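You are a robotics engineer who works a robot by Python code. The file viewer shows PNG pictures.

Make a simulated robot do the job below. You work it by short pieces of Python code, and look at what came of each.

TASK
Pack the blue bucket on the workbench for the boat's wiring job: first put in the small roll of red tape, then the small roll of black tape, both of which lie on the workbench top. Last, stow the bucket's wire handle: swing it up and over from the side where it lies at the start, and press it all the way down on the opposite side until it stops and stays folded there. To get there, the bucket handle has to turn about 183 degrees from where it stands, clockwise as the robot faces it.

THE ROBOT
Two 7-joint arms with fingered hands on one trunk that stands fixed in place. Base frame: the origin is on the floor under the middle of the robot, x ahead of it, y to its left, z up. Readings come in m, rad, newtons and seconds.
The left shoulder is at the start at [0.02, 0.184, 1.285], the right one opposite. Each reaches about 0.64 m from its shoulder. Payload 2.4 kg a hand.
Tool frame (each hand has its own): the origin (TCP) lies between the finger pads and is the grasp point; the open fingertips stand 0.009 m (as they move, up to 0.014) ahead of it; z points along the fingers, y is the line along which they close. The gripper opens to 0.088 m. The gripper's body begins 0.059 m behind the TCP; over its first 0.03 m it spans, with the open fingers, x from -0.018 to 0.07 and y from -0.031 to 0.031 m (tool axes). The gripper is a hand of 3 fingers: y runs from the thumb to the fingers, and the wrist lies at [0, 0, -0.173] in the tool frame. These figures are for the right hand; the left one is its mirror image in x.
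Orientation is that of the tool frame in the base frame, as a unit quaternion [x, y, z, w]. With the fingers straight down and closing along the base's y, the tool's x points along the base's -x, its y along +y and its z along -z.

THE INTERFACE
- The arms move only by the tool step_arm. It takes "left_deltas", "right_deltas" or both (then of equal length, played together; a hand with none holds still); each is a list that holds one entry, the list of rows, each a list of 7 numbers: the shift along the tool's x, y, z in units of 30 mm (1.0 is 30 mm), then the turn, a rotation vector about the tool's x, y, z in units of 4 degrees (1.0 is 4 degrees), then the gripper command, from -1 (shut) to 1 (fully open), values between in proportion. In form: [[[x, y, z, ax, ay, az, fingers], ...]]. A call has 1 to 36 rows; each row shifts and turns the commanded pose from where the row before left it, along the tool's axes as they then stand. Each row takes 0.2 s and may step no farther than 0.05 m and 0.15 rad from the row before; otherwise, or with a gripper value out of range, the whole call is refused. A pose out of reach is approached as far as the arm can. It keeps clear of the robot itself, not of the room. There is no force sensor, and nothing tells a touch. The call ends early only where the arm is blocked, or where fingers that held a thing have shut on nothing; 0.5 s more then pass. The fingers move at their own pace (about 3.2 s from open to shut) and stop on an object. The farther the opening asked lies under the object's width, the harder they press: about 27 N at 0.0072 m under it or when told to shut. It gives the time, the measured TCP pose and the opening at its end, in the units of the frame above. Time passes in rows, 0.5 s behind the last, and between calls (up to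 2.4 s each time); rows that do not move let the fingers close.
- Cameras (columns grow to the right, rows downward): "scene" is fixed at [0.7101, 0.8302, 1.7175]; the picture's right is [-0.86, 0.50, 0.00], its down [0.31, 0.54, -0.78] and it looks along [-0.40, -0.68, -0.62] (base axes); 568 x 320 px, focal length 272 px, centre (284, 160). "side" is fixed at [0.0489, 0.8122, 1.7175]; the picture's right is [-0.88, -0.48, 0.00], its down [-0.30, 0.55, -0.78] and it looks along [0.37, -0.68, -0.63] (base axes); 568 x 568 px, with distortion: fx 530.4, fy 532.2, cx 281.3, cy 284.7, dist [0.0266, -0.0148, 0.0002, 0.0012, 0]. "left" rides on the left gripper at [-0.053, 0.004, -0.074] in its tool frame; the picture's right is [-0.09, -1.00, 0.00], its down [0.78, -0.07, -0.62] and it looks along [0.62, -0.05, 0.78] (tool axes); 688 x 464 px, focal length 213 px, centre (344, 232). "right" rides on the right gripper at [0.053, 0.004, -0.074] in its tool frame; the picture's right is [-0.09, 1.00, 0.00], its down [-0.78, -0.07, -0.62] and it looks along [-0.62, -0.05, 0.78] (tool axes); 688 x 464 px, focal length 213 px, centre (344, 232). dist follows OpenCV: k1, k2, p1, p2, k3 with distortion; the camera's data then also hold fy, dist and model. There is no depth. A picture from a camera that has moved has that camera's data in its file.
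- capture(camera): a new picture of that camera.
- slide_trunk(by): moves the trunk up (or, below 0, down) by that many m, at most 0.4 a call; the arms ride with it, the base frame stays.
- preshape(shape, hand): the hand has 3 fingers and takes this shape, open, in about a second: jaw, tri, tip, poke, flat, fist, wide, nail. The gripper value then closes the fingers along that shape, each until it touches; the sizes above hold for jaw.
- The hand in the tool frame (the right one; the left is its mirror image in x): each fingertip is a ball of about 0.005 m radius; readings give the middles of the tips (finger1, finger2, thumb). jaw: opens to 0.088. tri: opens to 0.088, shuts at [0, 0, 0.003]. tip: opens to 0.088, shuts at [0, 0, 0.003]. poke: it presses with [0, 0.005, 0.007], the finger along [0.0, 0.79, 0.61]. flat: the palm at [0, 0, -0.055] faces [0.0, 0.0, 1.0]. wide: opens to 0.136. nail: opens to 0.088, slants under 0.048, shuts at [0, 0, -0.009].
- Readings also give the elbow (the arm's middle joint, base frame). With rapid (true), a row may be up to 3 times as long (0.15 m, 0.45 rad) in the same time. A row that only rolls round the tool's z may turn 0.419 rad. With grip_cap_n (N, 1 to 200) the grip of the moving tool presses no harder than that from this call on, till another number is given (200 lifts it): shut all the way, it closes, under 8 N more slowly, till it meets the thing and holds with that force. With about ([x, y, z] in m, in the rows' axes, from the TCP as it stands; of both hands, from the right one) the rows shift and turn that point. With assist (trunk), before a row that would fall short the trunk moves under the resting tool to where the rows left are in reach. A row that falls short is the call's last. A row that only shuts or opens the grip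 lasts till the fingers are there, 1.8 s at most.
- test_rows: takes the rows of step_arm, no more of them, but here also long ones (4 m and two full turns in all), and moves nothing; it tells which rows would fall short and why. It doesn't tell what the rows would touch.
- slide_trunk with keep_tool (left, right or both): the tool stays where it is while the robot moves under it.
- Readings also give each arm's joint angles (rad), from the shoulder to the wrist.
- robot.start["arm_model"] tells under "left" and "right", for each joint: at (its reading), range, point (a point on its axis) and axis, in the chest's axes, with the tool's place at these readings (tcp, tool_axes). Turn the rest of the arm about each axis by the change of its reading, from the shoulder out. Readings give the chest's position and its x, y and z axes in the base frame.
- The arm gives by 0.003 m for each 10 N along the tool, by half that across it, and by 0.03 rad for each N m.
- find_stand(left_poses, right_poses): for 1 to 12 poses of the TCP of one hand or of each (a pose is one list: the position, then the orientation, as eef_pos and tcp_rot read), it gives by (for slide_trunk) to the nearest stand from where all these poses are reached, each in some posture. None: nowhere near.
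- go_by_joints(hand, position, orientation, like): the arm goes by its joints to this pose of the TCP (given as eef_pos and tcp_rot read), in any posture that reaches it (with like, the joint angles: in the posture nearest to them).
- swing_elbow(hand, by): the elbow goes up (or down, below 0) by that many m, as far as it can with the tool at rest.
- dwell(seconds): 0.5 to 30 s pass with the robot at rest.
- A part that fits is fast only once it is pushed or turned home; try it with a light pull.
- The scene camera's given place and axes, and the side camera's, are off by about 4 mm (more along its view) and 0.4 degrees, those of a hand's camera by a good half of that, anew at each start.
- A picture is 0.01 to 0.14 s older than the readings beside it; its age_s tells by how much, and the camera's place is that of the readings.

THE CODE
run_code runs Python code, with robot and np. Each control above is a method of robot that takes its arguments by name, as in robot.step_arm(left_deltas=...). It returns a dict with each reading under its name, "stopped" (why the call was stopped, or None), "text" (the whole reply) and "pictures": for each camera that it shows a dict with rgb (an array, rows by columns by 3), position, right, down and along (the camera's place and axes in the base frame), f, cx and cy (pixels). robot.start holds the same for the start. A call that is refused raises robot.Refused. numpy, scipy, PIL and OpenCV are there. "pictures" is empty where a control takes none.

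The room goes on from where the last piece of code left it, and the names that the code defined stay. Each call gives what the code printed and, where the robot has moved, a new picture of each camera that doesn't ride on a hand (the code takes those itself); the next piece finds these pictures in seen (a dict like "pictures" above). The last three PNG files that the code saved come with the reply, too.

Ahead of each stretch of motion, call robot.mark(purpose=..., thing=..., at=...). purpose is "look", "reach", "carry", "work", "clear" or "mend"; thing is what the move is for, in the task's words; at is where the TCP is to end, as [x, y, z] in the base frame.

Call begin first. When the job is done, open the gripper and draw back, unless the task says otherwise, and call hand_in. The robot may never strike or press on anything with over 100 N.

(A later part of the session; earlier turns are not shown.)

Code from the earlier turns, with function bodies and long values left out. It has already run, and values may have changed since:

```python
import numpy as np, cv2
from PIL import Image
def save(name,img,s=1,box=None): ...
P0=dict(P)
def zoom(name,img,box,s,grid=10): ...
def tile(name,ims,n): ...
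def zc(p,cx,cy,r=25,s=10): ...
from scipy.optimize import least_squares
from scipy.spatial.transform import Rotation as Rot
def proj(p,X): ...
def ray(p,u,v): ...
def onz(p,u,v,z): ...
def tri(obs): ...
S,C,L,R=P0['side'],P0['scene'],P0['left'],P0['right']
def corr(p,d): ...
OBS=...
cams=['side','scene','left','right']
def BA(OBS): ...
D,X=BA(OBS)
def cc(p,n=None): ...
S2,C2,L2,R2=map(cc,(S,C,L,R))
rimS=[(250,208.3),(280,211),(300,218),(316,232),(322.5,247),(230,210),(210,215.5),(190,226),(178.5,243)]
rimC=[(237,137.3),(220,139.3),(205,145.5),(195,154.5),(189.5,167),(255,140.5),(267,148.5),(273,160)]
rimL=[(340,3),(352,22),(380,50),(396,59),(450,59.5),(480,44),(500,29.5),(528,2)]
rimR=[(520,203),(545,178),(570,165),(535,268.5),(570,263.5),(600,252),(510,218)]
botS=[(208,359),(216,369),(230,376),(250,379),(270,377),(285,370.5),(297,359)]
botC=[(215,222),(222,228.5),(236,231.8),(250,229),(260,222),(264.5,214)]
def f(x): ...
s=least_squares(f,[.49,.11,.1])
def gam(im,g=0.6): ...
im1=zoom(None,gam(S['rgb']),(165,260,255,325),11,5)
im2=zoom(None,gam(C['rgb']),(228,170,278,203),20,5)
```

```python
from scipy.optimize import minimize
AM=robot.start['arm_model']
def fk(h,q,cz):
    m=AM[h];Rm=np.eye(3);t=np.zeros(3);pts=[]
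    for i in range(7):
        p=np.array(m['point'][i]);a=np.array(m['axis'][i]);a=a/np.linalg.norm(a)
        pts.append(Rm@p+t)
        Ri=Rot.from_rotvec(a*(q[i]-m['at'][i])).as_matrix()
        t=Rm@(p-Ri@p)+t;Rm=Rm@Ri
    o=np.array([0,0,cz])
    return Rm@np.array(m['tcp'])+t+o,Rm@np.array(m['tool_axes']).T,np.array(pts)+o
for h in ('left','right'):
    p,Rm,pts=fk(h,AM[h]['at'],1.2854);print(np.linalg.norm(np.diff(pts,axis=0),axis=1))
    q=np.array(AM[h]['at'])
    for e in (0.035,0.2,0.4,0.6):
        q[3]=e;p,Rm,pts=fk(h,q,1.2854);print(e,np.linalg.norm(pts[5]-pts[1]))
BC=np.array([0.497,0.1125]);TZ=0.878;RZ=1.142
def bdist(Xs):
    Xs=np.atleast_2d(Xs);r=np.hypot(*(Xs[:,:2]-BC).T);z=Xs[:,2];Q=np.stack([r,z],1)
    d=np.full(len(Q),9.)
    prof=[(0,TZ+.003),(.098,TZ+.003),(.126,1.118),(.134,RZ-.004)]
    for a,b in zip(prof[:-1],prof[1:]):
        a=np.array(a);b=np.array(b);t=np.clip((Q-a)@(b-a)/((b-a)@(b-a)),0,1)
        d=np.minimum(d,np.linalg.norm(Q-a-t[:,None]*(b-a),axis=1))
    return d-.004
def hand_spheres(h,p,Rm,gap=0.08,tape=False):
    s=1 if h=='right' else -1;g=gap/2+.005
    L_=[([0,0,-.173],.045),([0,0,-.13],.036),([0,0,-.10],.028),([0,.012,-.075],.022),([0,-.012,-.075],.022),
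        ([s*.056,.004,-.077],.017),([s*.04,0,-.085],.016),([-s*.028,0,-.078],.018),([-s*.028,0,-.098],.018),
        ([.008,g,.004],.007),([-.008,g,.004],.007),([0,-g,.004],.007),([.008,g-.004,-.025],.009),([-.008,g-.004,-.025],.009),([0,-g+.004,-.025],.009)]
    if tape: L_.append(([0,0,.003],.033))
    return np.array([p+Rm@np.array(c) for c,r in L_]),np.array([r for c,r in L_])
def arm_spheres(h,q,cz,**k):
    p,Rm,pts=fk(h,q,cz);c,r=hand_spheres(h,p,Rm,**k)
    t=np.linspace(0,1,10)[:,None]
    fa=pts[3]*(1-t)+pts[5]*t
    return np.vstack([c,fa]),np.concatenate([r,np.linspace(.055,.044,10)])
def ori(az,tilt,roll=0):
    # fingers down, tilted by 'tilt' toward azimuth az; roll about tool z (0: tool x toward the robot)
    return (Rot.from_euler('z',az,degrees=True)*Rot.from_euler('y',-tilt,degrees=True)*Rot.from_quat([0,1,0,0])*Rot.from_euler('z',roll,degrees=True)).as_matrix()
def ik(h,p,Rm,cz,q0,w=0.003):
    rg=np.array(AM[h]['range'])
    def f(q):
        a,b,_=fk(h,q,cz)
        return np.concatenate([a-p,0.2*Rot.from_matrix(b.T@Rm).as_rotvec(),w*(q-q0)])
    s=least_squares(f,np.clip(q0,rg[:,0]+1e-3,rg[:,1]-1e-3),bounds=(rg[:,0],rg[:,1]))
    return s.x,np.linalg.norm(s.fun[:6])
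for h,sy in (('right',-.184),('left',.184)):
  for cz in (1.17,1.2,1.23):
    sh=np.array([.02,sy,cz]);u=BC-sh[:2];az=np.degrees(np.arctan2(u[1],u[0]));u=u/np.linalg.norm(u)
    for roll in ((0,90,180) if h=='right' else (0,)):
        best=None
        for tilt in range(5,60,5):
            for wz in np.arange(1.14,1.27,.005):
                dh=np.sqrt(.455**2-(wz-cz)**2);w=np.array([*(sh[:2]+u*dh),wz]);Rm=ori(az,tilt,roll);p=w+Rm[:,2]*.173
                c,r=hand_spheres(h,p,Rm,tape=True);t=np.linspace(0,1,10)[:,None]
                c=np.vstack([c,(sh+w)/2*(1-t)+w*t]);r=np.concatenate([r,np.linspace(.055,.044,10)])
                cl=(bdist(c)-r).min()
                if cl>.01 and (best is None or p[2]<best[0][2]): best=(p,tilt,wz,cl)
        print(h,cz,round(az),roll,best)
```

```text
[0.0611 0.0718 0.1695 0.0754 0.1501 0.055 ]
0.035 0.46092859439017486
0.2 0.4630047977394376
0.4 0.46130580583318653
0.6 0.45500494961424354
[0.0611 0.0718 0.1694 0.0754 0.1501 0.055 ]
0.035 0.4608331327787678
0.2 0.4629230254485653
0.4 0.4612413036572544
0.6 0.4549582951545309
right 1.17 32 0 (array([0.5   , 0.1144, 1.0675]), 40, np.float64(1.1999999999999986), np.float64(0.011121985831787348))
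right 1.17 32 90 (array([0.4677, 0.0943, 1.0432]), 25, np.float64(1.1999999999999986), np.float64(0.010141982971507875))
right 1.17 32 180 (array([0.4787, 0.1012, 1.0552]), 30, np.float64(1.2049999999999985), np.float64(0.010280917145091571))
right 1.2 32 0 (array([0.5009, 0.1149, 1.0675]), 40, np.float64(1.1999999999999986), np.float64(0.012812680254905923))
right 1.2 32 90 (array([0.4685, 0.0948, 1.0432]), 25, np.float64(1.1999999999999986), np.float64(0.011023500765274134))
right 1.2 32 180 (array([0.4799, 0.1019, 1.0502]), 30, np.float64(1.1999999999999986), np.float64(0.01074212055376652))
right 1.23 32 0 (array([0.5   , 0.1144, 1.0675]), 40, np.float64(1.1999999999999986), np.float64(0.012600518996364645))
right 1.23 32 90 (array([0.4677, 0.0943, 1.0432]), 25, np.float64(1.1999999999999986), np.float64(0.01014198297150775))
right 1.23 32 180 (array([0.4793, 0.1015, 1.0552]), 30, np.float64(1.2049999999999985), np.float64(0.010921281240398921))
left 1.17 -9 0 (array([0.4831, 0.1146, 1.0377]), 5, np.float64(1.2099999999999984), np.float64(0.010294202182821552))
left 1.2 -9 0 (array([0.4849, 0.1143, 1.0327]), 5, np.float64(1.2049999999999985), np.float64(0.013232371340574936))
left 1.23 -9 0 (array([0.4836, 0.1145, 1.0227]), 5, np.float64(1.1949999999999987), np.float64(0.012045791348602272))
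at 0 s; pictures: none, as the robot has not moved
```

```python
def hand_spheres(h,p,Rm,gap=0.08,tape=False):
    s=1 if h=='right' else -1;g=gap/2+.005
    L_=[([0,0,-.173],.037),([0,0,-.13],.029),([0,0,-.10],.022),([0,.012,-.075],.022),([0,-.012,-.075],.022),
        ([s*.057,.004,-.079],.014),([s*.04,0,-.085],.014),([-s*.028,0,-.073],.015),([-s*.028,0,-.092],.015),
        ([.008,g,.004],.007),([-.008,g,.004],.007),([0,-g,.004],.007),([.008,g-.004,-.025],.009),([-.008,g-.004,-.025],.009),([0,-g+.004,-.025],.009)]
    if tape: L_.append(([0,0,.003],.033))
    return np.array([p+Rm@np.array(c) for c,r in L_]),np.array([r for c,r in L_])
def arm_spheres(h,q,cz,**k):
    p,Rm,pts=fk(h,q,cz);c,r=hand_spheres(h,p,Rm,**k)
    t=np.linspace(0,1,10)[:,None]
    fa=pts[3]*(1-t)+pts[5]*t
    return np.vstack([c,fa]),np.concatenate([r,np.linspace(.052,.036,10)])
def over(p,c,r,box,s):
    im=zoom(None,gam(p['rgb']),box,s)
    for ci,ri in zip(c,r):
        uv=(proj(p,ci)[0]+.5-box[:2])*s;d=(ci-p['position'])@p['along']
        cv2.circle(im,tuple(int(a) for a in uv),int(ri/d*p['f']*s),(0,255,0),1)
    return im
c,r=arm_spheres('left',robot.start['left_joint angles'],1.2854,gap=.088)
Image.fromarray(over(S2,c,r,(270,0,568,240),4)).save('a.png')
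for h,sy in (('right',-.184),('left',.184)):
  for cz in (1.17,1.2,1.23,1.26):
    sh=np.array([.02,sy,cz]);u=BC-sh[:2];az=np.degrees(np.arctan2(u[1],u[0]));u=u/np.linalg.norm(u)
    for roll in ((0,180) if h=='right' else (0,)):
        best=None
        for Lw in ((.457,) if h=='right' else np.arange(.42,.458,.006)):
          for tilt in range(0,50,5):
            for wz in np.arange(1.12,1.22,.004):
                dh=np.sqrt(Lw**2-(wz-cz)**2);w=np.array([*(sh[:2]+u*dh),wz]);Rm=ori(az,tilt,roll);p=w+Rm[:,2]*.173
                c,r=hand_spheres(h,p,Rm,tape=True);t=np.linspace(0,1,14)[:,None]
                a=(.2407**2-.2223**2+Lw**2)/2/Lw;e1=(w-sh)/Lw;n=np.array([0,0,1.])-e1*e1[2];n/=np.linalg.norm(n)
                el=sh+a*e1+n*np.sqrt(.2407**2-a*a)*.85
                c=np.vstack([c,el*(1-t)+w*t]);r=np.concatenate([r,np.linspace(.052,.036,14)])
                cl=(bdist(c)-r).min()
                if cl>.011 and (best is None or p[2]<best[0][2]): best=(p,tilt,round(wz,3),round(Lw,3),round(cl,4))
        print(h,cz,round(az),roll,*best)
```

```text
right 1.17 32 0 [0.5023 0.1158 1.0555] 40 1.188 0.457 0.0113
right 1.17 32 180 [0.4813 0.1027 1.0382] 30 1.188 0.457 0.0113
right 1.2 32 0 [0.5024 0.1159 1.0555] 40 1.188 0.457 0.0131
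right 1.2 32 180 [0.4815 0.1028 1.0382] 30 1.188 0.457 0.0131
right 1.23 32 0 [0.5009 0.1149 1.0555] 40 1.188 0.457 0.0133
right 1.23 32 180 [0.4799 0.1019 1.0382] 30 1.188 0.457 0.0138
right 1.26 32 0 [0.4987 0.1136 1.0635] 40 1.196 0.457 0.0117
right 1.26 32 180 [0.4767 0.0999 1.0382] 30 1.188 0.457 0.011
left 1.17 -9 0 [0.4413 0.1209 0.995 ] 0 1.168 0.426 0.0112
left 1.2 -9 0 [0.4398 0.1211 0.991 ] 0 1.164 0.426 0.0122
left 1.23 -9 0 [0.4416 0.1208 0.987 ] 0 1.16 0.432 0.0121
left 1.26 -9 0 [0.4417 0.1208 0.987 ] 0 1.16 0.438 0.0143
at 0 s; pictures: a.png
```

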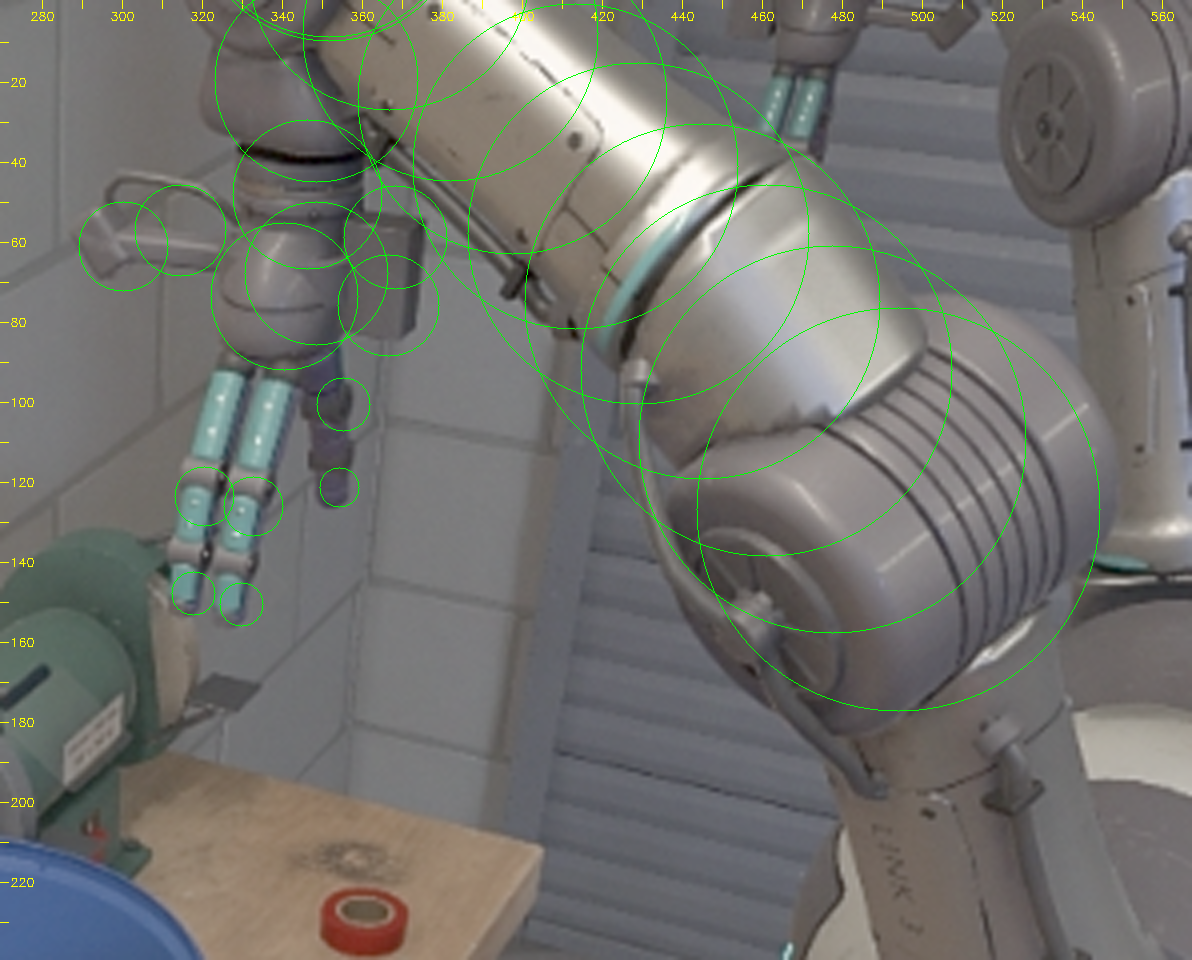

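```python
from scipy.spatial.transform import Slerp, RotationSpline
from scipy.interpolate import PchipInterpolator, CubicSpline
st=robot.start
def pose(h): return np.array(st[h+'_eef_pos']),Rot.from_quat(st[h+'_tcp_rot']).as_matrix()
def pq(p,Rm): return list(map(float,p))+list(map(float,Rot.from_matrix(Rm).as_quat()))
def gv(gap): return float(np.clip(2*gap/.088-1,-1,1))
def torows(start,traj):
    p,Rm=start;rows=[]
    for q,Q,g in traj:
        rows.append([*map(float,Rm.T@(q-p)/.03),*map(float,np.degrees(Rot.from_matrix(Rm.T@Q).as_rotvec())/4),float(g)]);p,Rm=q,Q
    return rows
def path(wps,v=.032,w=.11,ease=(True,True),wrist=True):
    # wps: list of (p,R,g); smooth path through them, evenly paced, eased at the ends
    off=.173 if wrist else 0
    ps=np.array([a[0]-off*a[1][:,2] for a in wps]);Rs=Rot.from_matrix([a[1] for a in wps]);gs=[a[2] for a in wps]
    d=[max(np.linalg.norm(wps[i+1][0]-wps[i][0])/v,(Rs[i].inv()*Rs[i+1]).magnitude()/w,.3) for i in range(len(wps)-1)]
    t=np.concatenate([[0],np.cumsum(d)]);fp=PchipInterpolator(t,ps);fr=Slerp(t,Rs)
    tt=np.linspace(0,t[-1],600);RR=fr(tt);PP=fp(tt)+off*RR.as_matrix()[:,:,2]
    ds=np.maximum(np.linalg.norm(np.diff(PP,axis=0),axis=1)/v,(RR[:-1].inv()*RR[1:]).magnitude()/w)+1e-9;s=np.concatenate([[0],np.cumsum(ds)])
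    n=1
    while True:
        k=np.arange(n);sp=np.ones(n)
        if ease[0]: sp=np.minimum(sp,(k+1)/3.)
        if ease[1]: sp=np.minimum(sp,(n-k)/4.)
        if sp.sum()>=s[-1]: break
        n+=1
    ti=np.clip(np.interp(np.cumsum(sp)/sp.sum()*s[-1],s,tt),0,t[-1])
    return [(fp(a)+off*fr(a).as_matrix()[:,2],fr(a).as_matrix(),np.interp(a,t,gs)) for a in ti]
def test(h,traj,start=None):
    if len(traj)>36:
        idx=np.unique(np.linspace(0,len(traj)-1,36).round().astype(int));traj=[traj[i] for i in idx]
    r=robot.test_rows(**{h+'_deltas':[torows(start or pose(h),traj)]});print(r['text'][:900]);return r
def show(h):
    print('t',st['time'],'stopped',st['stopped'],'chest',st['chest position'])
    for k in ('eef_pos','tcp_rot','finger_gap','fingertips','joint angles','elbow'): print(' ',h,k,np.array(st[h+'_'+k]).tolist())
def run(h,traj,start=None,**k):
    global st
    rows=torows(start or pose(h),traj)
    for i in range(0,len(rows),36):
        st=robot.step_arm(**{h+'_deltas':[rows[i:i+36]]},**k)
        if st['stopped']: print(st['text']);break
    show(h);p,Rm=pose(h);print('  err',p-traj[-1][0],np.degrees(Rot.from_matrix(traj[-1][1].T@Rm).as_rotvec()))
RED=np.array([.4575,-.418,.892]);BLK=np.array([.4084,.4766,.892])
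Rr=ori(-28,26);Rb=ori(37,24)
relR=(np.array([.501,.115,1.06]),ori(32,40));relL=(np.array([.46,.118,.995]),ori(-9,6))
HC=np.array([.4975,.1125,1.127]);yaw=3.5;HR=.146
def hpose(th,al,roll=None,dr=0,dx=0,dt=0):
    # th: handle angle (0 = left, 90 = up); al: forward tilt; roll: hand's angle round the hinge axis
    roll=th if roll is None else roll
    Z=Rot.from_euler('z',yaw,degrees=True)
    p=HC+(Z*Rot.from_euler('x',th,degrees=True)).apply([dx,HR+dr,dt])
    return p,(Z*Rot.from_euler('x',roll-90,degrees=True)).as_matrix()@ori(0,al)
print(robot.find_stand(right_poses=[pq(RED,Rr),pq(*relR)])['text'])
print(robot.find_stand(left_poses=[pq(BLK,Rb),pq(*relL)])['text'])
hp=[hpose(-3,35,dx=-.02),hpose(45,40,dx=-.02),hpose(90,50,dx=-.02),hpose(135,60,dx=-.02),hpose(181,62,dx=-.02,dr=.005)]
print(robot.find_stand(left_poses=[pq(*a) for a in hp])['text'])
print(robot.find_stand(right_poses=[pq(RED,Rr),pq(*relR)],left_poses=[pq(BLK,Rb),pq(*relL)]+[pq(*a) for a in hp])['text'])
```

```text
by: None
by: -0.2
by: None
by: None
at 0 s; pictures: scene, side
```

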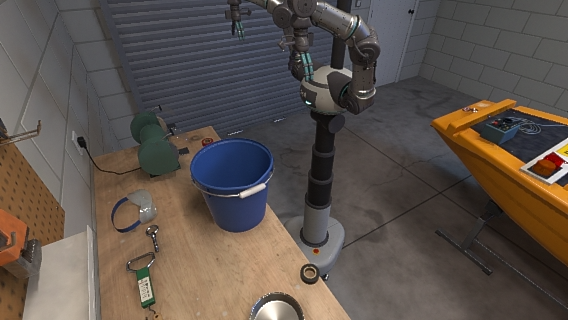

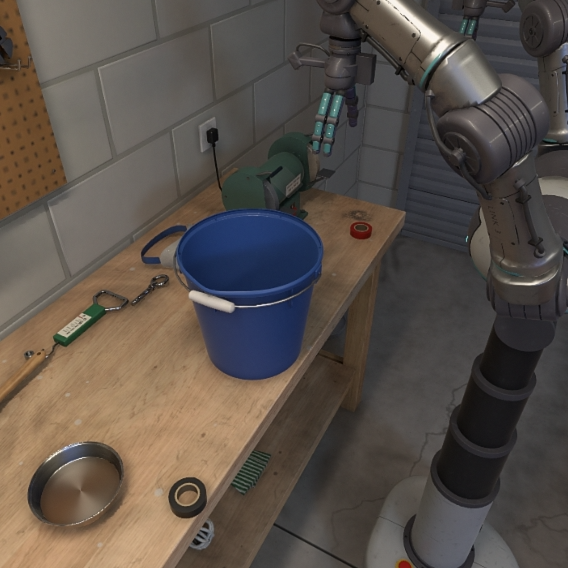

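```python
def wd(h,p,Rm,cz): return np.linalg.norm(p-.173*Rm[:,2]-[.02,.1843 if h=='left' else -.1843,cz])
up=np.array([0,0,.09])
p0,R0=pose('right')
for nm,(p,Rm) in (('red',(RED,Rr)),('rel',relR)):
    print(nm,wd('right',p+up,Rm,1.2854))
    r=test('right',path([(p0,R0,1),(p+up,Rm,1)]))
    print(robot.find_stand(right_poses=[pq(p,Rm)])['text'])
print(r.keys())
u=np.array([np.cos(np.radians(32)),np.sin(np.radians(32)),0])
for d in (.005,.01,.015,.02,.03):
    p=relR[0]-u*d
    print(d,wd('right',p+up,relR[1],1.2854),robot.find_stand(right_poses=[pq(p,relR[1])])['text'])
    test('right',path([(p0,R0,1),(p+up,relR[1],1)]))
for a in hp: print(wd('left',*a,1.195),robot.find_stand(left_poses=[pq(*a)])['text'])
```

```text
red 0.44544142603292075
every row is in reach
right fingertips at the last pose, as now bent (base frame): [[0.476, -0.371, 0.976], [0.489, -0.378, 0.983], [0.435, -0.462, 0.98]]
by: -0.2
rel 0.4553240440782854
every row is in reach
right fingertips at the last pose, as now bent (base frame): [[0.472, 0.155, 1.144], [0.483, 0.162, 1.154], [0.529, 0.074, 1.149]]
by: None
dict_keys(['stopped', 'text', 'every row is in reach', 'right fingertips at the last pose, as now bent (base frame)', 'pictures'])
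0.005 0.45032415877920623 by: None
every row is in reach
right fingertips at the last pose, as now bent (base frame): [[0.468, 0.153, 1.144], [0.478, 0.159, 1.154], [0.525, 0.072, 1.149]]
0.01 0.44532427605576924 by: None
every row is in reach
right fingertips at the last pose, as now bent (base frame): [[0.464, 0.15, 1.143], [0.474, 0.156, 1.154], [0.521, 0.069, 1.149]]
0.015 0.44032439599571405 by: None
every row is in reach
right fingertips at the last pose, as now bent (base frame): [[0.46, 0.147, 1.144], [0.47, 0.154, 1.154], [0.517, 0.066, 1.149]]
0.02 0.43532451869081035 by: -0.1
every row is in reach
right fingertips at the last pose, as now bent (base frame): [[0.456, 0.145, 1.144], [0.466, 0.151, 1.154], [0.513, 0.064, 1.149]]
0.03 0.42532477273511393 by: -0.1
every row is in reach
right fingertips at the last pose, as now bent (base frame): [[0.447, 0.139, 1.143], [0.457, 0.146, 1.154], [0.504, 0.058, 1.149]]
0.40778525278269945 by: -0.2
0.37704878073493947 by: 0.0
0.3849283739978453 by: 0.0
0.4136212759388352 by: 0.0
0.4536149733787349 by: None
at 0 s; pictures: scene, side
```

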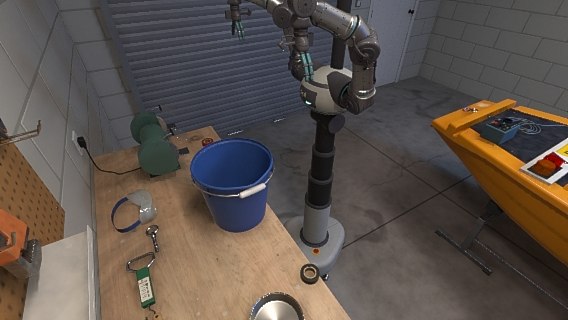

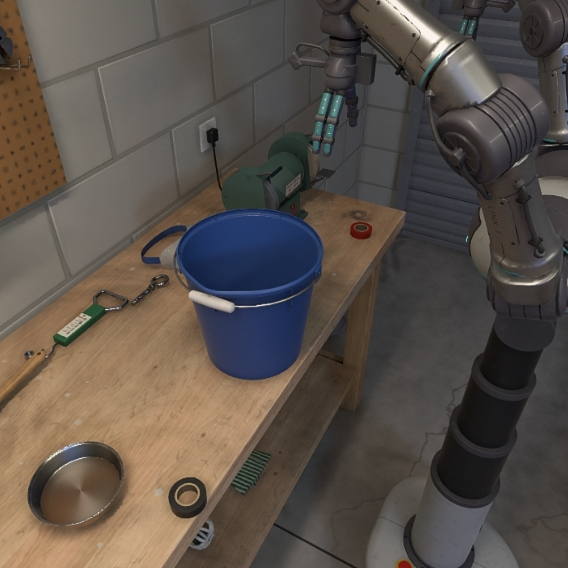

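```python
robot.mark(purpose='reach',thing='small roll of red tape',at=RED.tolist())
st=robot.slide_trunk(by=-0.10)
p0,R0=pose('right')
g0=gv(.080)
pre=RED-Rr[:,2]*.055
tr=path([(p0,R0,1),(RED-Rr[:,2]*.12,Rr,g0),(pre,Rr,g0)],v=.04)
r=test('right',tr)
if 'every row is in reach' in r['text']:
    run('right',tr)
    H=robot.capture(camera='right')['pictures']['right'];H['name']='right';H1=H
    zoom('a.png',H['rgb'],(180,100,520,330),3.5)
```

```text
every row is in reach
right fingertips at the last pose, as now bent (base frame): [[0.454, -0.36, 0.934], [0.467, -0.367, 0.941], [0.413, -0.451, 0.938]]
t 5.0 stopped None chest [0.0002, 0.0002, 1.184]
  right eef_pos [0.4351, -0.4054, 0.9422]
  right tcp_rot [0.237, 0.945, -0.054, 0.218]
  right finger_gap 0.0783
  right fingertips [[0.0077, 0.0447, 0.0033], [-0.0091, 0.0448, 0.0029], [0.0006, -0.0457, 0.0019]]
  right joint angles [1.934, 0.276, -0.449, 1.244, 0.867, -0.34, -2.196]
  right elbow [0.2431, -0.26, 1.2434]
  err [-0.0011  0.0013  0.0008] [-0.0037  0.0378  0.1589]
at 5 s; pictures: scene, side, a.png
```

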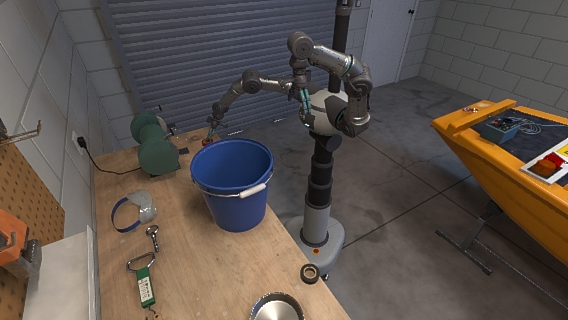

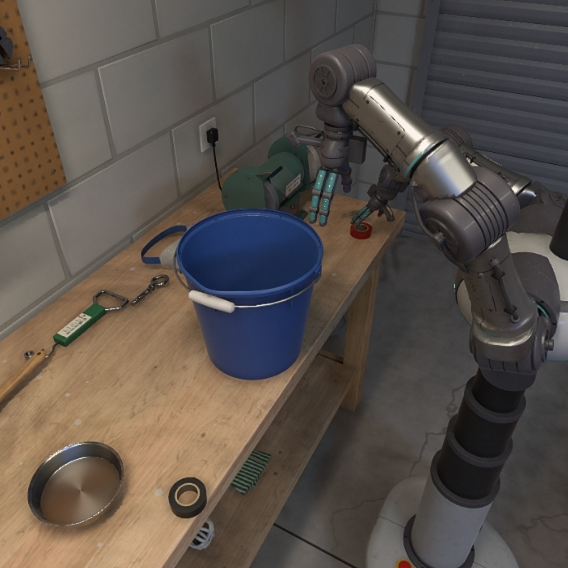

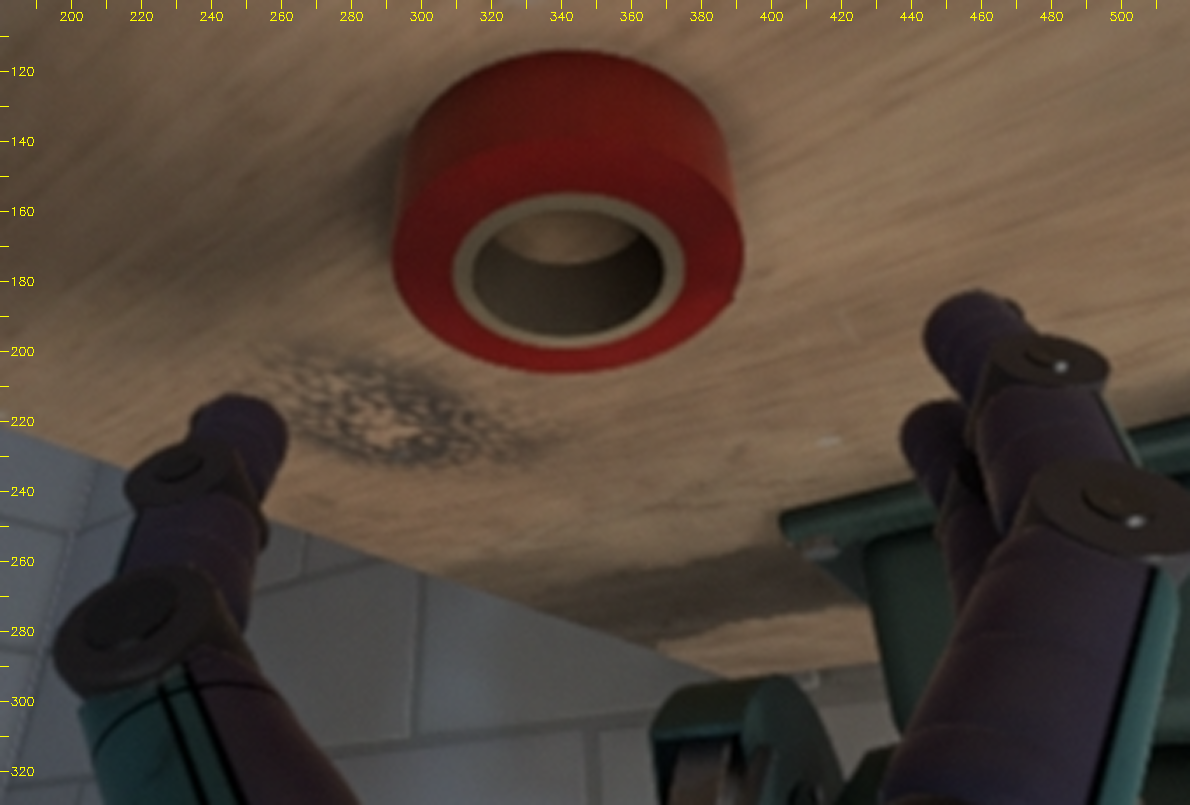

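```python
def px(X,Y,box=(180,100),s=3.5): return (X/s+box[0]-.5,Y/s+box[1]-.5)
Hc=cc(H1)
core=[px(453,270),px(685,268),px(569,192),px(569,349)]
outer=[px(392,258),px(744,252),px(569,374)]
for z in (.893,.896,.899,.902):
    a=np.array([onz(Hc,*uv,z) for uv in core]);b=np.array([onz(Hc,*uv,z) for uv in outer])
    s=least_squares(lambda x:np.r_[np.hypot(*(a[:,:2]-x[:2]).T)-x[2],np.hypot(*(b[:,:2]-x[:2]).T)-x[3]],[.457,-.418,.02,.03])
    zb=least_squares(lambda zz:np.hypot(*(onz(Hc,*px(569,50),zz[0])[:2]-s.x[:2]))-s.x[3],[.878]).x
    print(z,s.x,zb,proj(Hc,[*s.x[:2],z]))
uv=proj(Hc,[*s.x[:2],z])[0]
OBS['red'].append((H1,*uv));OBS['knot'].append((H1,*px(380,425)))
D,X=BA(OBS);print(X,D)
p,Rm=pose('right')
for t in st['right_fingertips']: print((proj(H1,p+Rm@np.array(t))[0]+.5-[180,100])*3.5,(proj(cc(H1),p+Rm@np.array(t))[0]+.5-[180,100])*3.5)
```

```text
0.893 [ 0.4627 -0.4221  0.0222  0.0327] [0.8725] [[342.098  179.9291]]
0.896 [ 0.4596 -0.4202  0.0215  0.0317] [0.8761] [[342.098  179.9291]]
0.899 [ 0.4564 -0.4183  0.0208  0.0306] [0.8798] [[342.098  179.9291]]
0.902 [ 0.4533 -0.4164  0.02    0.0296] [0.8835] [[342.098  179.9291]]
rms 0.2921075646512218
{'red': array([ 0.4565, -0.4179,  0.8988]), 'black': array([0.4081, 0.4751, 0.9012]), 'gn': array([0.4477, 0.2546, 1.1211]), 'gf': array([0.5273, 0.2598, 1.121 ]), 'piv': array([0.3543, 0.1034, 1.128 ]), 'corner': array([ 0.3801, -0.591 ,  0.8832]), 'knot': array([ 0.4978, -0.5093,  0.8801]), 'spot': array([ 0.4447, -0.2047,  0.8807])} {'side': array([ 0.0009,  0.0043,  0.0029, -0.0011, -0.0003,  0.0003]), 'scene': array([ 0.0038, -0.0001,  0.0013, -0.0003, -0.0009,  0.    ]), 'left': array([ 0.0016,  0.0011, -0.0006,  0.0008, -0.0003, -0.0011]), 'right': array([ 0.0004,  0.0011, -0.0026,  0.0004, -0.0012, -0.003 ])}
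[965.0695 318.6437] [947.4911 335.4587]
[935.415 439.614] [920.2549 450.9529]
[208.6557 431.8124] [216.0729 441.7189]
at 5 s; pictures: none, as the robot has not moved
```

```python
TZ=.880
RED=np.array([.4557,-.4177,.893])
robot.mark(purpose='reach',thing='small roll of red tape',at=RED.tolist())
p0,R0=pose('right')
tr=path([(p0,R0,g0),(RED,Rr,g0)],v=.022)
tr+=[(RED,Rr,-1)]
run('right',tr,grip_cap_n=12)
H=robot.capture(camera='right')['pictures']['right'];H['name']='right'
zoom('a.png',H['rgb'],(180,100,520,330),3)
```

```text
t 8.9 stopped None chest [0.0001, 0.0005, 1.184]
  right eef_pos [0.4565, -0.419, 0.8917]
  right tcp_rot [0.237, 0.945, -0.053, 0.219]
  right finger_gap 0.0526
  right fingertips [[0.0076, 0.0321, 0.0032], [-0.0084, 0.0305, 0.0028], [-0.0004, -0.0349, 0.003]]
  right joint angles [1.627, 0.316, -0.457, 0.846, 0.855, -0.447, -2.04]
  right elbow [0.243, -0.2705, 1.1732]
  err [ 0.0008 -0.0013 -0.0013] [-0.139  -0.0435  0.1901]
at 9 s; pictures: scene, side, a.png
```

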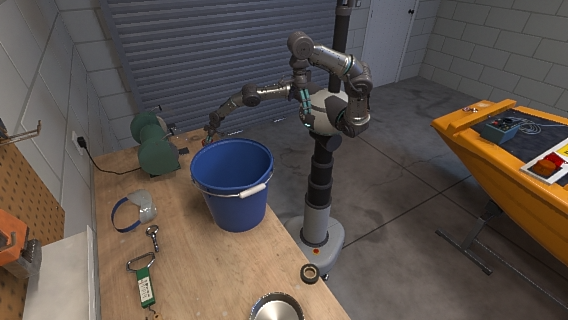

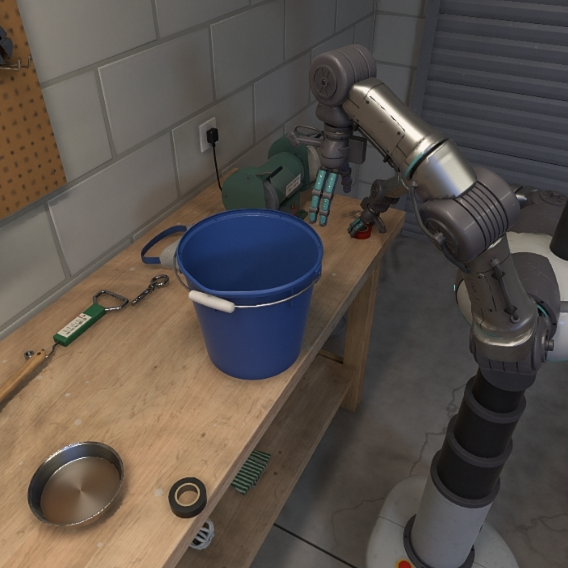

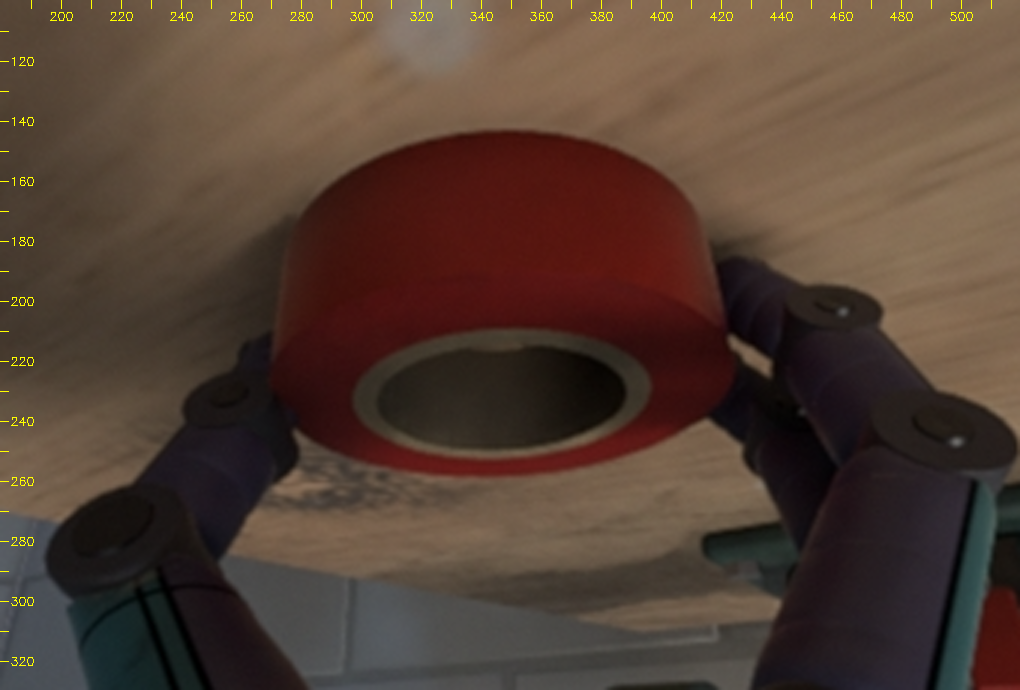

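```python
RZ=1.143
def polar(h,az,wz,Lw,tilt,haz=None):
    cz=st['chest position'][2];sh=np.array([.02,.1843 if h=='left' else -.1843]);dh=np.sqrt(Lw**2-(wz-cz)**2)
    Rm=ori(az if haz is None else haz,tilt);w=np.array([*(sh+dh*np.array([np.cos(np.radians(az)),np.sin(np.radians(az))])),wz])
    return w+Rm[:,2]*.173,Rm
def check(h,tr,verbose=True,**k):
    q=np.array(st[h+'_joint angles']);cz=st['chest position'][2];m=9
    for p,Rm,g in tr:
        q,e=ik(h,p,Rm,cz,q);c,r=arm_spheres(h,q,cz,**k);d=bdist(c)-r;m=min(m,d.min())
        if verbose: print(p,round(wd(h,p,Rm,cz),3),'clr',round(d.min(),3),d.argmin(),q.round(2),round(e,4))
    return m
p0,R0=pose('right')
above=polar('right',31,1.305,.453,40)
wps=[(p0,R0,-1),(p0+[-.003,.003,.05],R0,-1),(*polar('right',-10,1.28,.425,33),-1),(*polar('right',14,1.335,.44,38),-1),(*above,-1)]
tr=path(wps,v=.036)
m=check('right',tr,gap=.06,tape=True)
r=test('right',tr)
if m>.015 and 'every row is in reach' in r['text']:
    robot.mark(purpose='carry',thing='small roll of red tape',at=[.5,.114,1.058])
    run('right',tr)
    H=robot.capture(camera='right')['pictures']['right'];H['name']='right';H2=H
    save('a.png',gam(H['rgb']),1.8)
```

```text
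[ 0.4554 -0.4188  0.9035] 0.437 clr 0.27 16 [ 1.68  0.31 -0.46  0.9   0.85 -0.44 -2.06] 0.0
[ 0.4539 -0.4174  0.9272] 0.429 clr 0.271 16 [ 1.78  0.29 -0.48  1.    0.84 -0.45 -2.08] 0.0
[ 0.4569 -0.4113  0.9619] 0.42 clr 0.275 16 [ 1.9   0.26 -0.51  1.09  0.82 -0.47 -2.1 ] 0.0
[ 0.4655 -0.3989  0.9942] 0.416 clr 0.275 17 [ 1.99  0.22 -0.53  1.14  0.8  -0.5  -2.11] 0.0
[ 0.4758 -0.3825  1.0241] 0.415 clr 0.271 18 [ 2.06  0.16 -0.55  1.15  0.78 -0.55 -2.09] 0.0
[ 0.487  -0.3631  1.0518] 0.415 clr 0.265 19 [ 2.11  0.1  -0.56  1.14  0.76 -0.6  -2.06] 0.0
[ 0.4982 -0.3413  1.0777] 0.418 clr 0.257 20 [ 2.15  0.05 -0.58  1.11  0.75 -0.66 -2.02] 0.0
[ 0.5086 -0.3171  1.1016] 0.422 clr 0.248 12 [ 2.17 -0.01 -0.58  1.08  0.73 -0.71 -1.99] 0.0
[ 0.5172 -0.2902  1.1234] 0.425 clr 0.221 12 [ 2.2  -0.07 -0.58  1.05  0.73 -0.76 -1.95] 0.0
[ 0.5218 -0.2598  1.1413] 0.425 clr 0.193 12 [ 2.24 -0.12 -0.56  1.05  0.73 -0.78 -1.95] 0.0
[ 0.5242 -0.2274  1.1559] 0.425 clr 0.161 9 [ 2.28 -0.17 -0.53  1.04  0.73 -0.8  -1.96] 0.0
[ 0.5257 -0.1942  1.1688] 0.426 clr 0.13 9 [ 2.3  -0.23 -0.5   1.03  0.74 -0.83 -1.95] 0.0
[ 0.5263 -0.1604  1.18  ] 0.428 clr 0.099 9 [ 2.32 -0.28 -0.47  1.01  0.74 -0.85 -1.94] 0.0
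[ 0.5263 -0.1259  1.1891] 0.432 clr 0.072 9 [ 2.33 -0.33 -0.44  0.97  0.75 -0.87 -1.93] 0.0
[ 0.5256 -0.0909  1.1956] 0.436 clr 0.05 9 [ 2.33 -0.37 -0.42  0.92  0.75 -0.89 -1.91] 0.0
[ 0.5241 -0.0554  1.1987] 0.44 clr 0.031 15 [ 2.32 -0.4  -0.35  0.85  0.71 -0.9  -1.87] 0.0
[ 0.5197 -0.0201  1.1978] 0.444 clr 0.019 15 [ 2.32 -0.4  -0.2   0.8   0.56 -0.88 -1.8 ] 0.0
[0.5128 0.0146 1.1938] 0.447 clr 0.026 15 [ 2.31 -0.4  -0.03  0.76  0.39 -0.85 -1.73] 0.0
[0.5042 0.0486 1.1872] 0.449 clr 0.047 15 [ 2.29 -0.4   0.14  0.72  0.2  -0.82 -1.65] 0.0001
[0.497  0.0734 1.1805] 0.451 clr 0.05 5 [ 2.25 -0.4   0.29  0.69  0.02 -0.81 -1.58] 0.0001
[0.492  0.0897 1.1753] 0.452 clr 0.047 5 [ 2.22 -0.4   0.4   0.66 -0.12 -0.81 -1.53] 0.0001
[0.4895 0.0978 1.1725] 0.453 clr 0.045 5 [ 2.2  -0.4   0.46  0.64 -0.2  -0.81 -1.5 ] 0.0
every row is in reach
right fingertips at the last pose, as now bent (base frame): [[0.468, 0.124, 1.164], [0.479, 0.13, 1.174], [0.508, 0.07, 1.169]]
t 13.6 stopped None chest [0.0002, 0.0008, 1.1862]
  right eef_pos [0.4892, 0.1006, 1.1729]
  right tcp_rot [-0.251, 0.907, 0.091, 0.327]
  right finger_gap 0.0513
  right fingertips [[0.0083, 0.0308, 0.0025], [-0.0075, 0.0299, 0.0039], [0.0004, -0.0362, 0.0019]]
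  right joint angles [2.201, -0.412, 0.443, 0.637, -0.178, -0.819, -1.501]
  right elbow [0.2089, -0.0784, 1.2928]
  err [-0.0003  0.0028  0.0004] [-0.0125  0.334   0.0672]
at 14 s; pictures: scene, side, a.png
```

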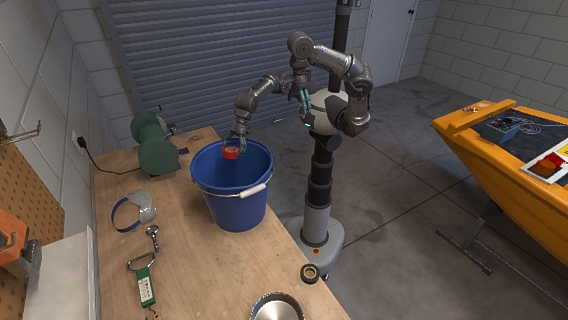

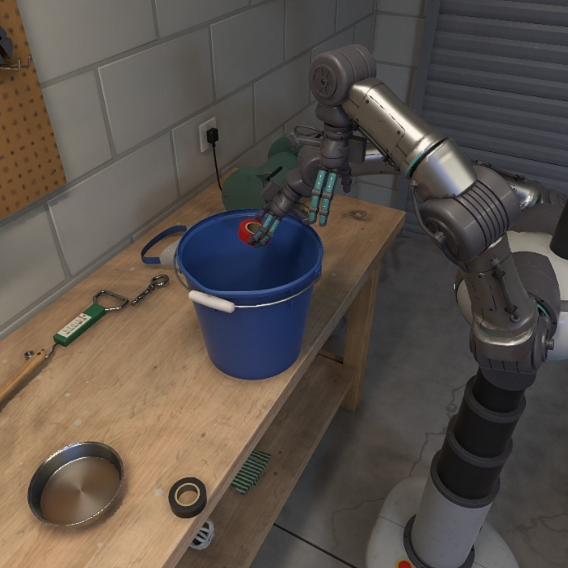

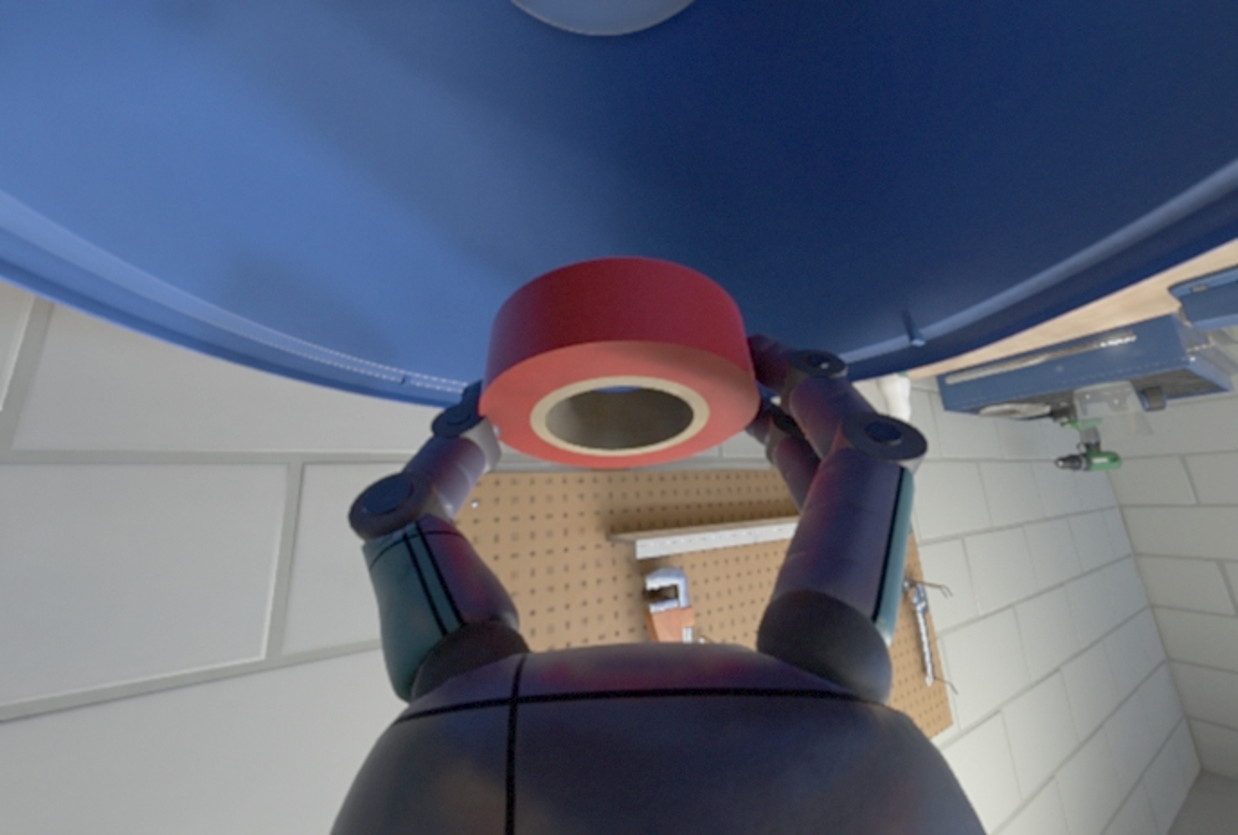

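```python
S2,C2,L2,R2=map(cc,(S,C,L,R));Hc=cc(H2)
rimH=[(x/1.8-.5,y/1.8-.5) for x,y in [(5,280),(150,335),(300,381),(440,406)]]
def f(x):
    r=[]
    for p,pts in ((S2,rimS),(C2,rimC),(L2,rimL),(R2,rimR[3:5]),(Hc,rimH)):
        for u,v in pts:
            # distance from ray to the rim's centre circle minus the bead's radius
            a=np.linspace(0,2*np.pi,1440);Q=np.stack([x[0]+x[3]*np.cos(a),x[1]+x[3]*np.sin(a),0*a+x[2]],1)-p['position']
            d=ray(p,u,v);dist=np.linalg.norm(np.cross(Q,d),axis=1).min()
            sg=np.sign(np.hypot(*(onz(p,u,v,x[2])[:2]-x[:2]))-x[3])
            r.append(sg*dist-.003)
    return r
s=least_squares(f,[.496,.111,1.14,.133],diff_step=1e-4,loss='soft_l1',f_scale=.001);print(s.x,s.fun)
BC=s.x[:2].copy()
p0,R0=pose('right')
rel=polar('right',31.5,1.191,.4555,40)
tr=path([(p0,R0,-1),(*polar('right',31.3,1.25,.455,40),-1),(*rel,-1)],v=.025)
m=check('right',tr,gap=.08,tape=True)
r=test('right',tr)
```

```text
[0.4962 0.11   1.1408 0.1359] [-0.0001  0.0006  0.0011 -0.0012 -0.001   0.0006  0.0009  0.0021 -0.0009
  0.0006  0.001   0.0002 -0.0021 -0.0008 -0.0004 -0.0017  0.0036  0.0002
 -0.0004 -0.0005  0.0003  0.0008 -0.0002  0.0003  0.0009  0.0004  0.0023
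 -0.001  -0.0014 -0.0013 -0.0022]
[0.4909 0.1016 1.1661] 0.455 clr 0.042 5 [ 2.16 -0.4   0.51  0.61 -0.28 -0.82 -1.47] 0.0001
[0.4941 0.1034 1.1526] 0.455 clr 0.033 5 [ 2.11 -0.4   0.53  0.6  -0.34 -0.8  -1.45] 0.0
[0.4981 0.106  1.132 ] 0.455 clr 0.025 5 [ 2.05 -0.4   0.55  0.59 -0.41 -0.76 -1.43] 0.0
[0.5005 0.1081 1.1111] 0.455 clr 0.02 5 [ 2.   -0.4   0.57  0.6  -0.48 -0.71 -1.4 ] 0.0
[0.5021 0.1098 1.0901] 0.455 clr 0.018 5 [ 1.94 -0.4   0.59  0.6  -0.54 -0.68 -1.38] 0.0
[0.5029 0.1109 1.0743] 0.455 clr 0.017 5 [ 1.9  -0.4   0.6   0.59 -0.6  -0.65 -1.35] 0.0
[0.5032 0.1115 1.0637] 0.455 clr 0.016 5 [ 1.87 -0.4   0.61  0.59 -0.64 -0.63 -1.34] 0.0
[0.5032 0.1118 1.0585] 0.456 clr 0.014 24 [ 1.85 -0.4   0.61  0.58 -0.66 -0.63 -1.33] 0.0
every row is in reach
right fingertips at the last pose, as now bent (base frame): [[0.482, 0.134, 1.05], [0.494, 0.14, 1.059], [0.522, 0.08, 1.056]]
at 14 s; pictures: scene, side
```

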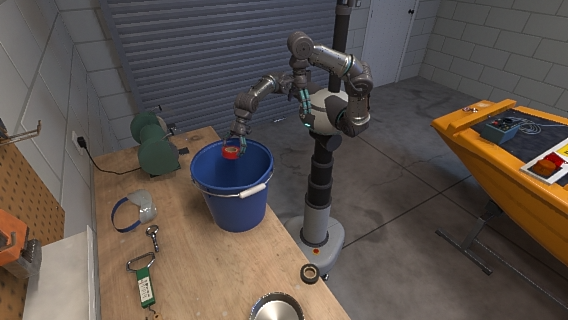

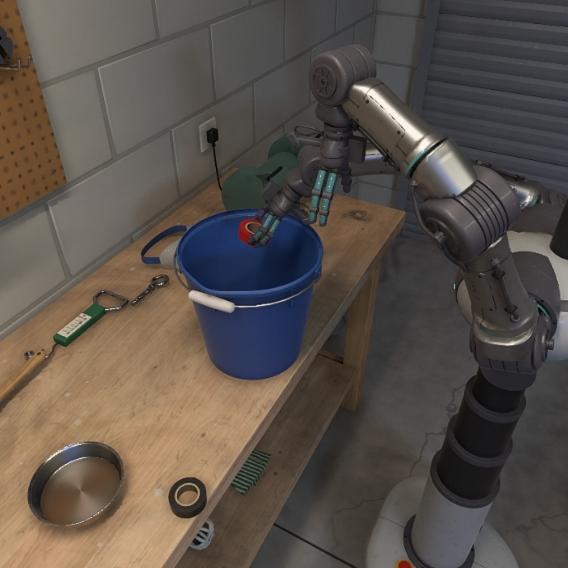

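```python
p0,R0=pose('right')
rel=polar('right',31.5,1.189,.456,38.5)
tr=path([(p0,R0,-1),(*polar('right',31.3,1.25,.455,39.3),-1),(*rel,-1)],v=.022)
m=check('right',tr,False,gap=.08,tape=True);print(m,rel[0])
r=test('right',tr)
if m>.009 and 'every row is in reach' in r['text']:
    robot.mark(purpose='carry',thing='small roll of red tape',at=rel[0].tolist())
    run('right',tr)
    if not st['stopped']:
        robot.mark(purpose='clear',thing='small roll of red tape',at=rel[0].tolist())
        st=robot.step_arm(right_deltas=[[[0,0,0,0,0,0,gv(.08)]]]);show('right')
    H=robot.capture(camera='right')['pictures']['right'];save('a.png',gam(H['rgb']),1.2)
    H=robot.capture(camera='left')['pictures']['left'];H['name']='left';L3=H;save('b.png',gam(H['rgb']),1.2)
```

```text
0.012229845432130182 [0.5006 0.1102 1.0536]
every row is in reach
right fingertips at the last pose, as now bent (base frame): [[0.48, 0.133, 1.045], [0.492, 0.139, 1.054], [0.52, 0.079, 1.051]]
t 15.5 stopped None chest [0.0003, 0.0007, 1.1861]
  right eef_pos [0.4999, 0.1096, 1.051]
  right tcp_rot [-0.258, 0.907, 0.088, 0.32]
  right finger_gap 0.0518
  right fingertips [[0.0083, 0.0308, 0.0025], [-0.0075, 0.0299, 0.0039], [-0.0001, -0.0357, 0.0029]]
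  right joint angles [1.89, -0.428, 0.48, 0.637, -0.478, -0.588, -1.379]
  right elbow [0.2292, -0.0726, 1.2322]
  err [-0.0007 -0.0006 -0.0026] [ 0.1543 -0.2781 -0.3109]
t 17.1 stopped None chest [0.0002, 0.0007, 1.1861]
  right eef_pos [0.5, 0.1096, 1.0509]
  right tcp_rot [-0.258, 0.907, 0.088, 0.32]
  right finger_gap 0.081
  right fingertips [[0.0085, 0.0461, 0.004], [-0.0078, 0.0464, 0.0039], [-0.0007, -0.0456, 0.0035]]
  right joint angles [1.887, -0.428, 0.48, 0.632, -0.478, -0.592, -1.381]
  right elbow [0.2292, -0.0726, 1.2322]
at 17 s; pictures: scene, side, a.png, b.png
```

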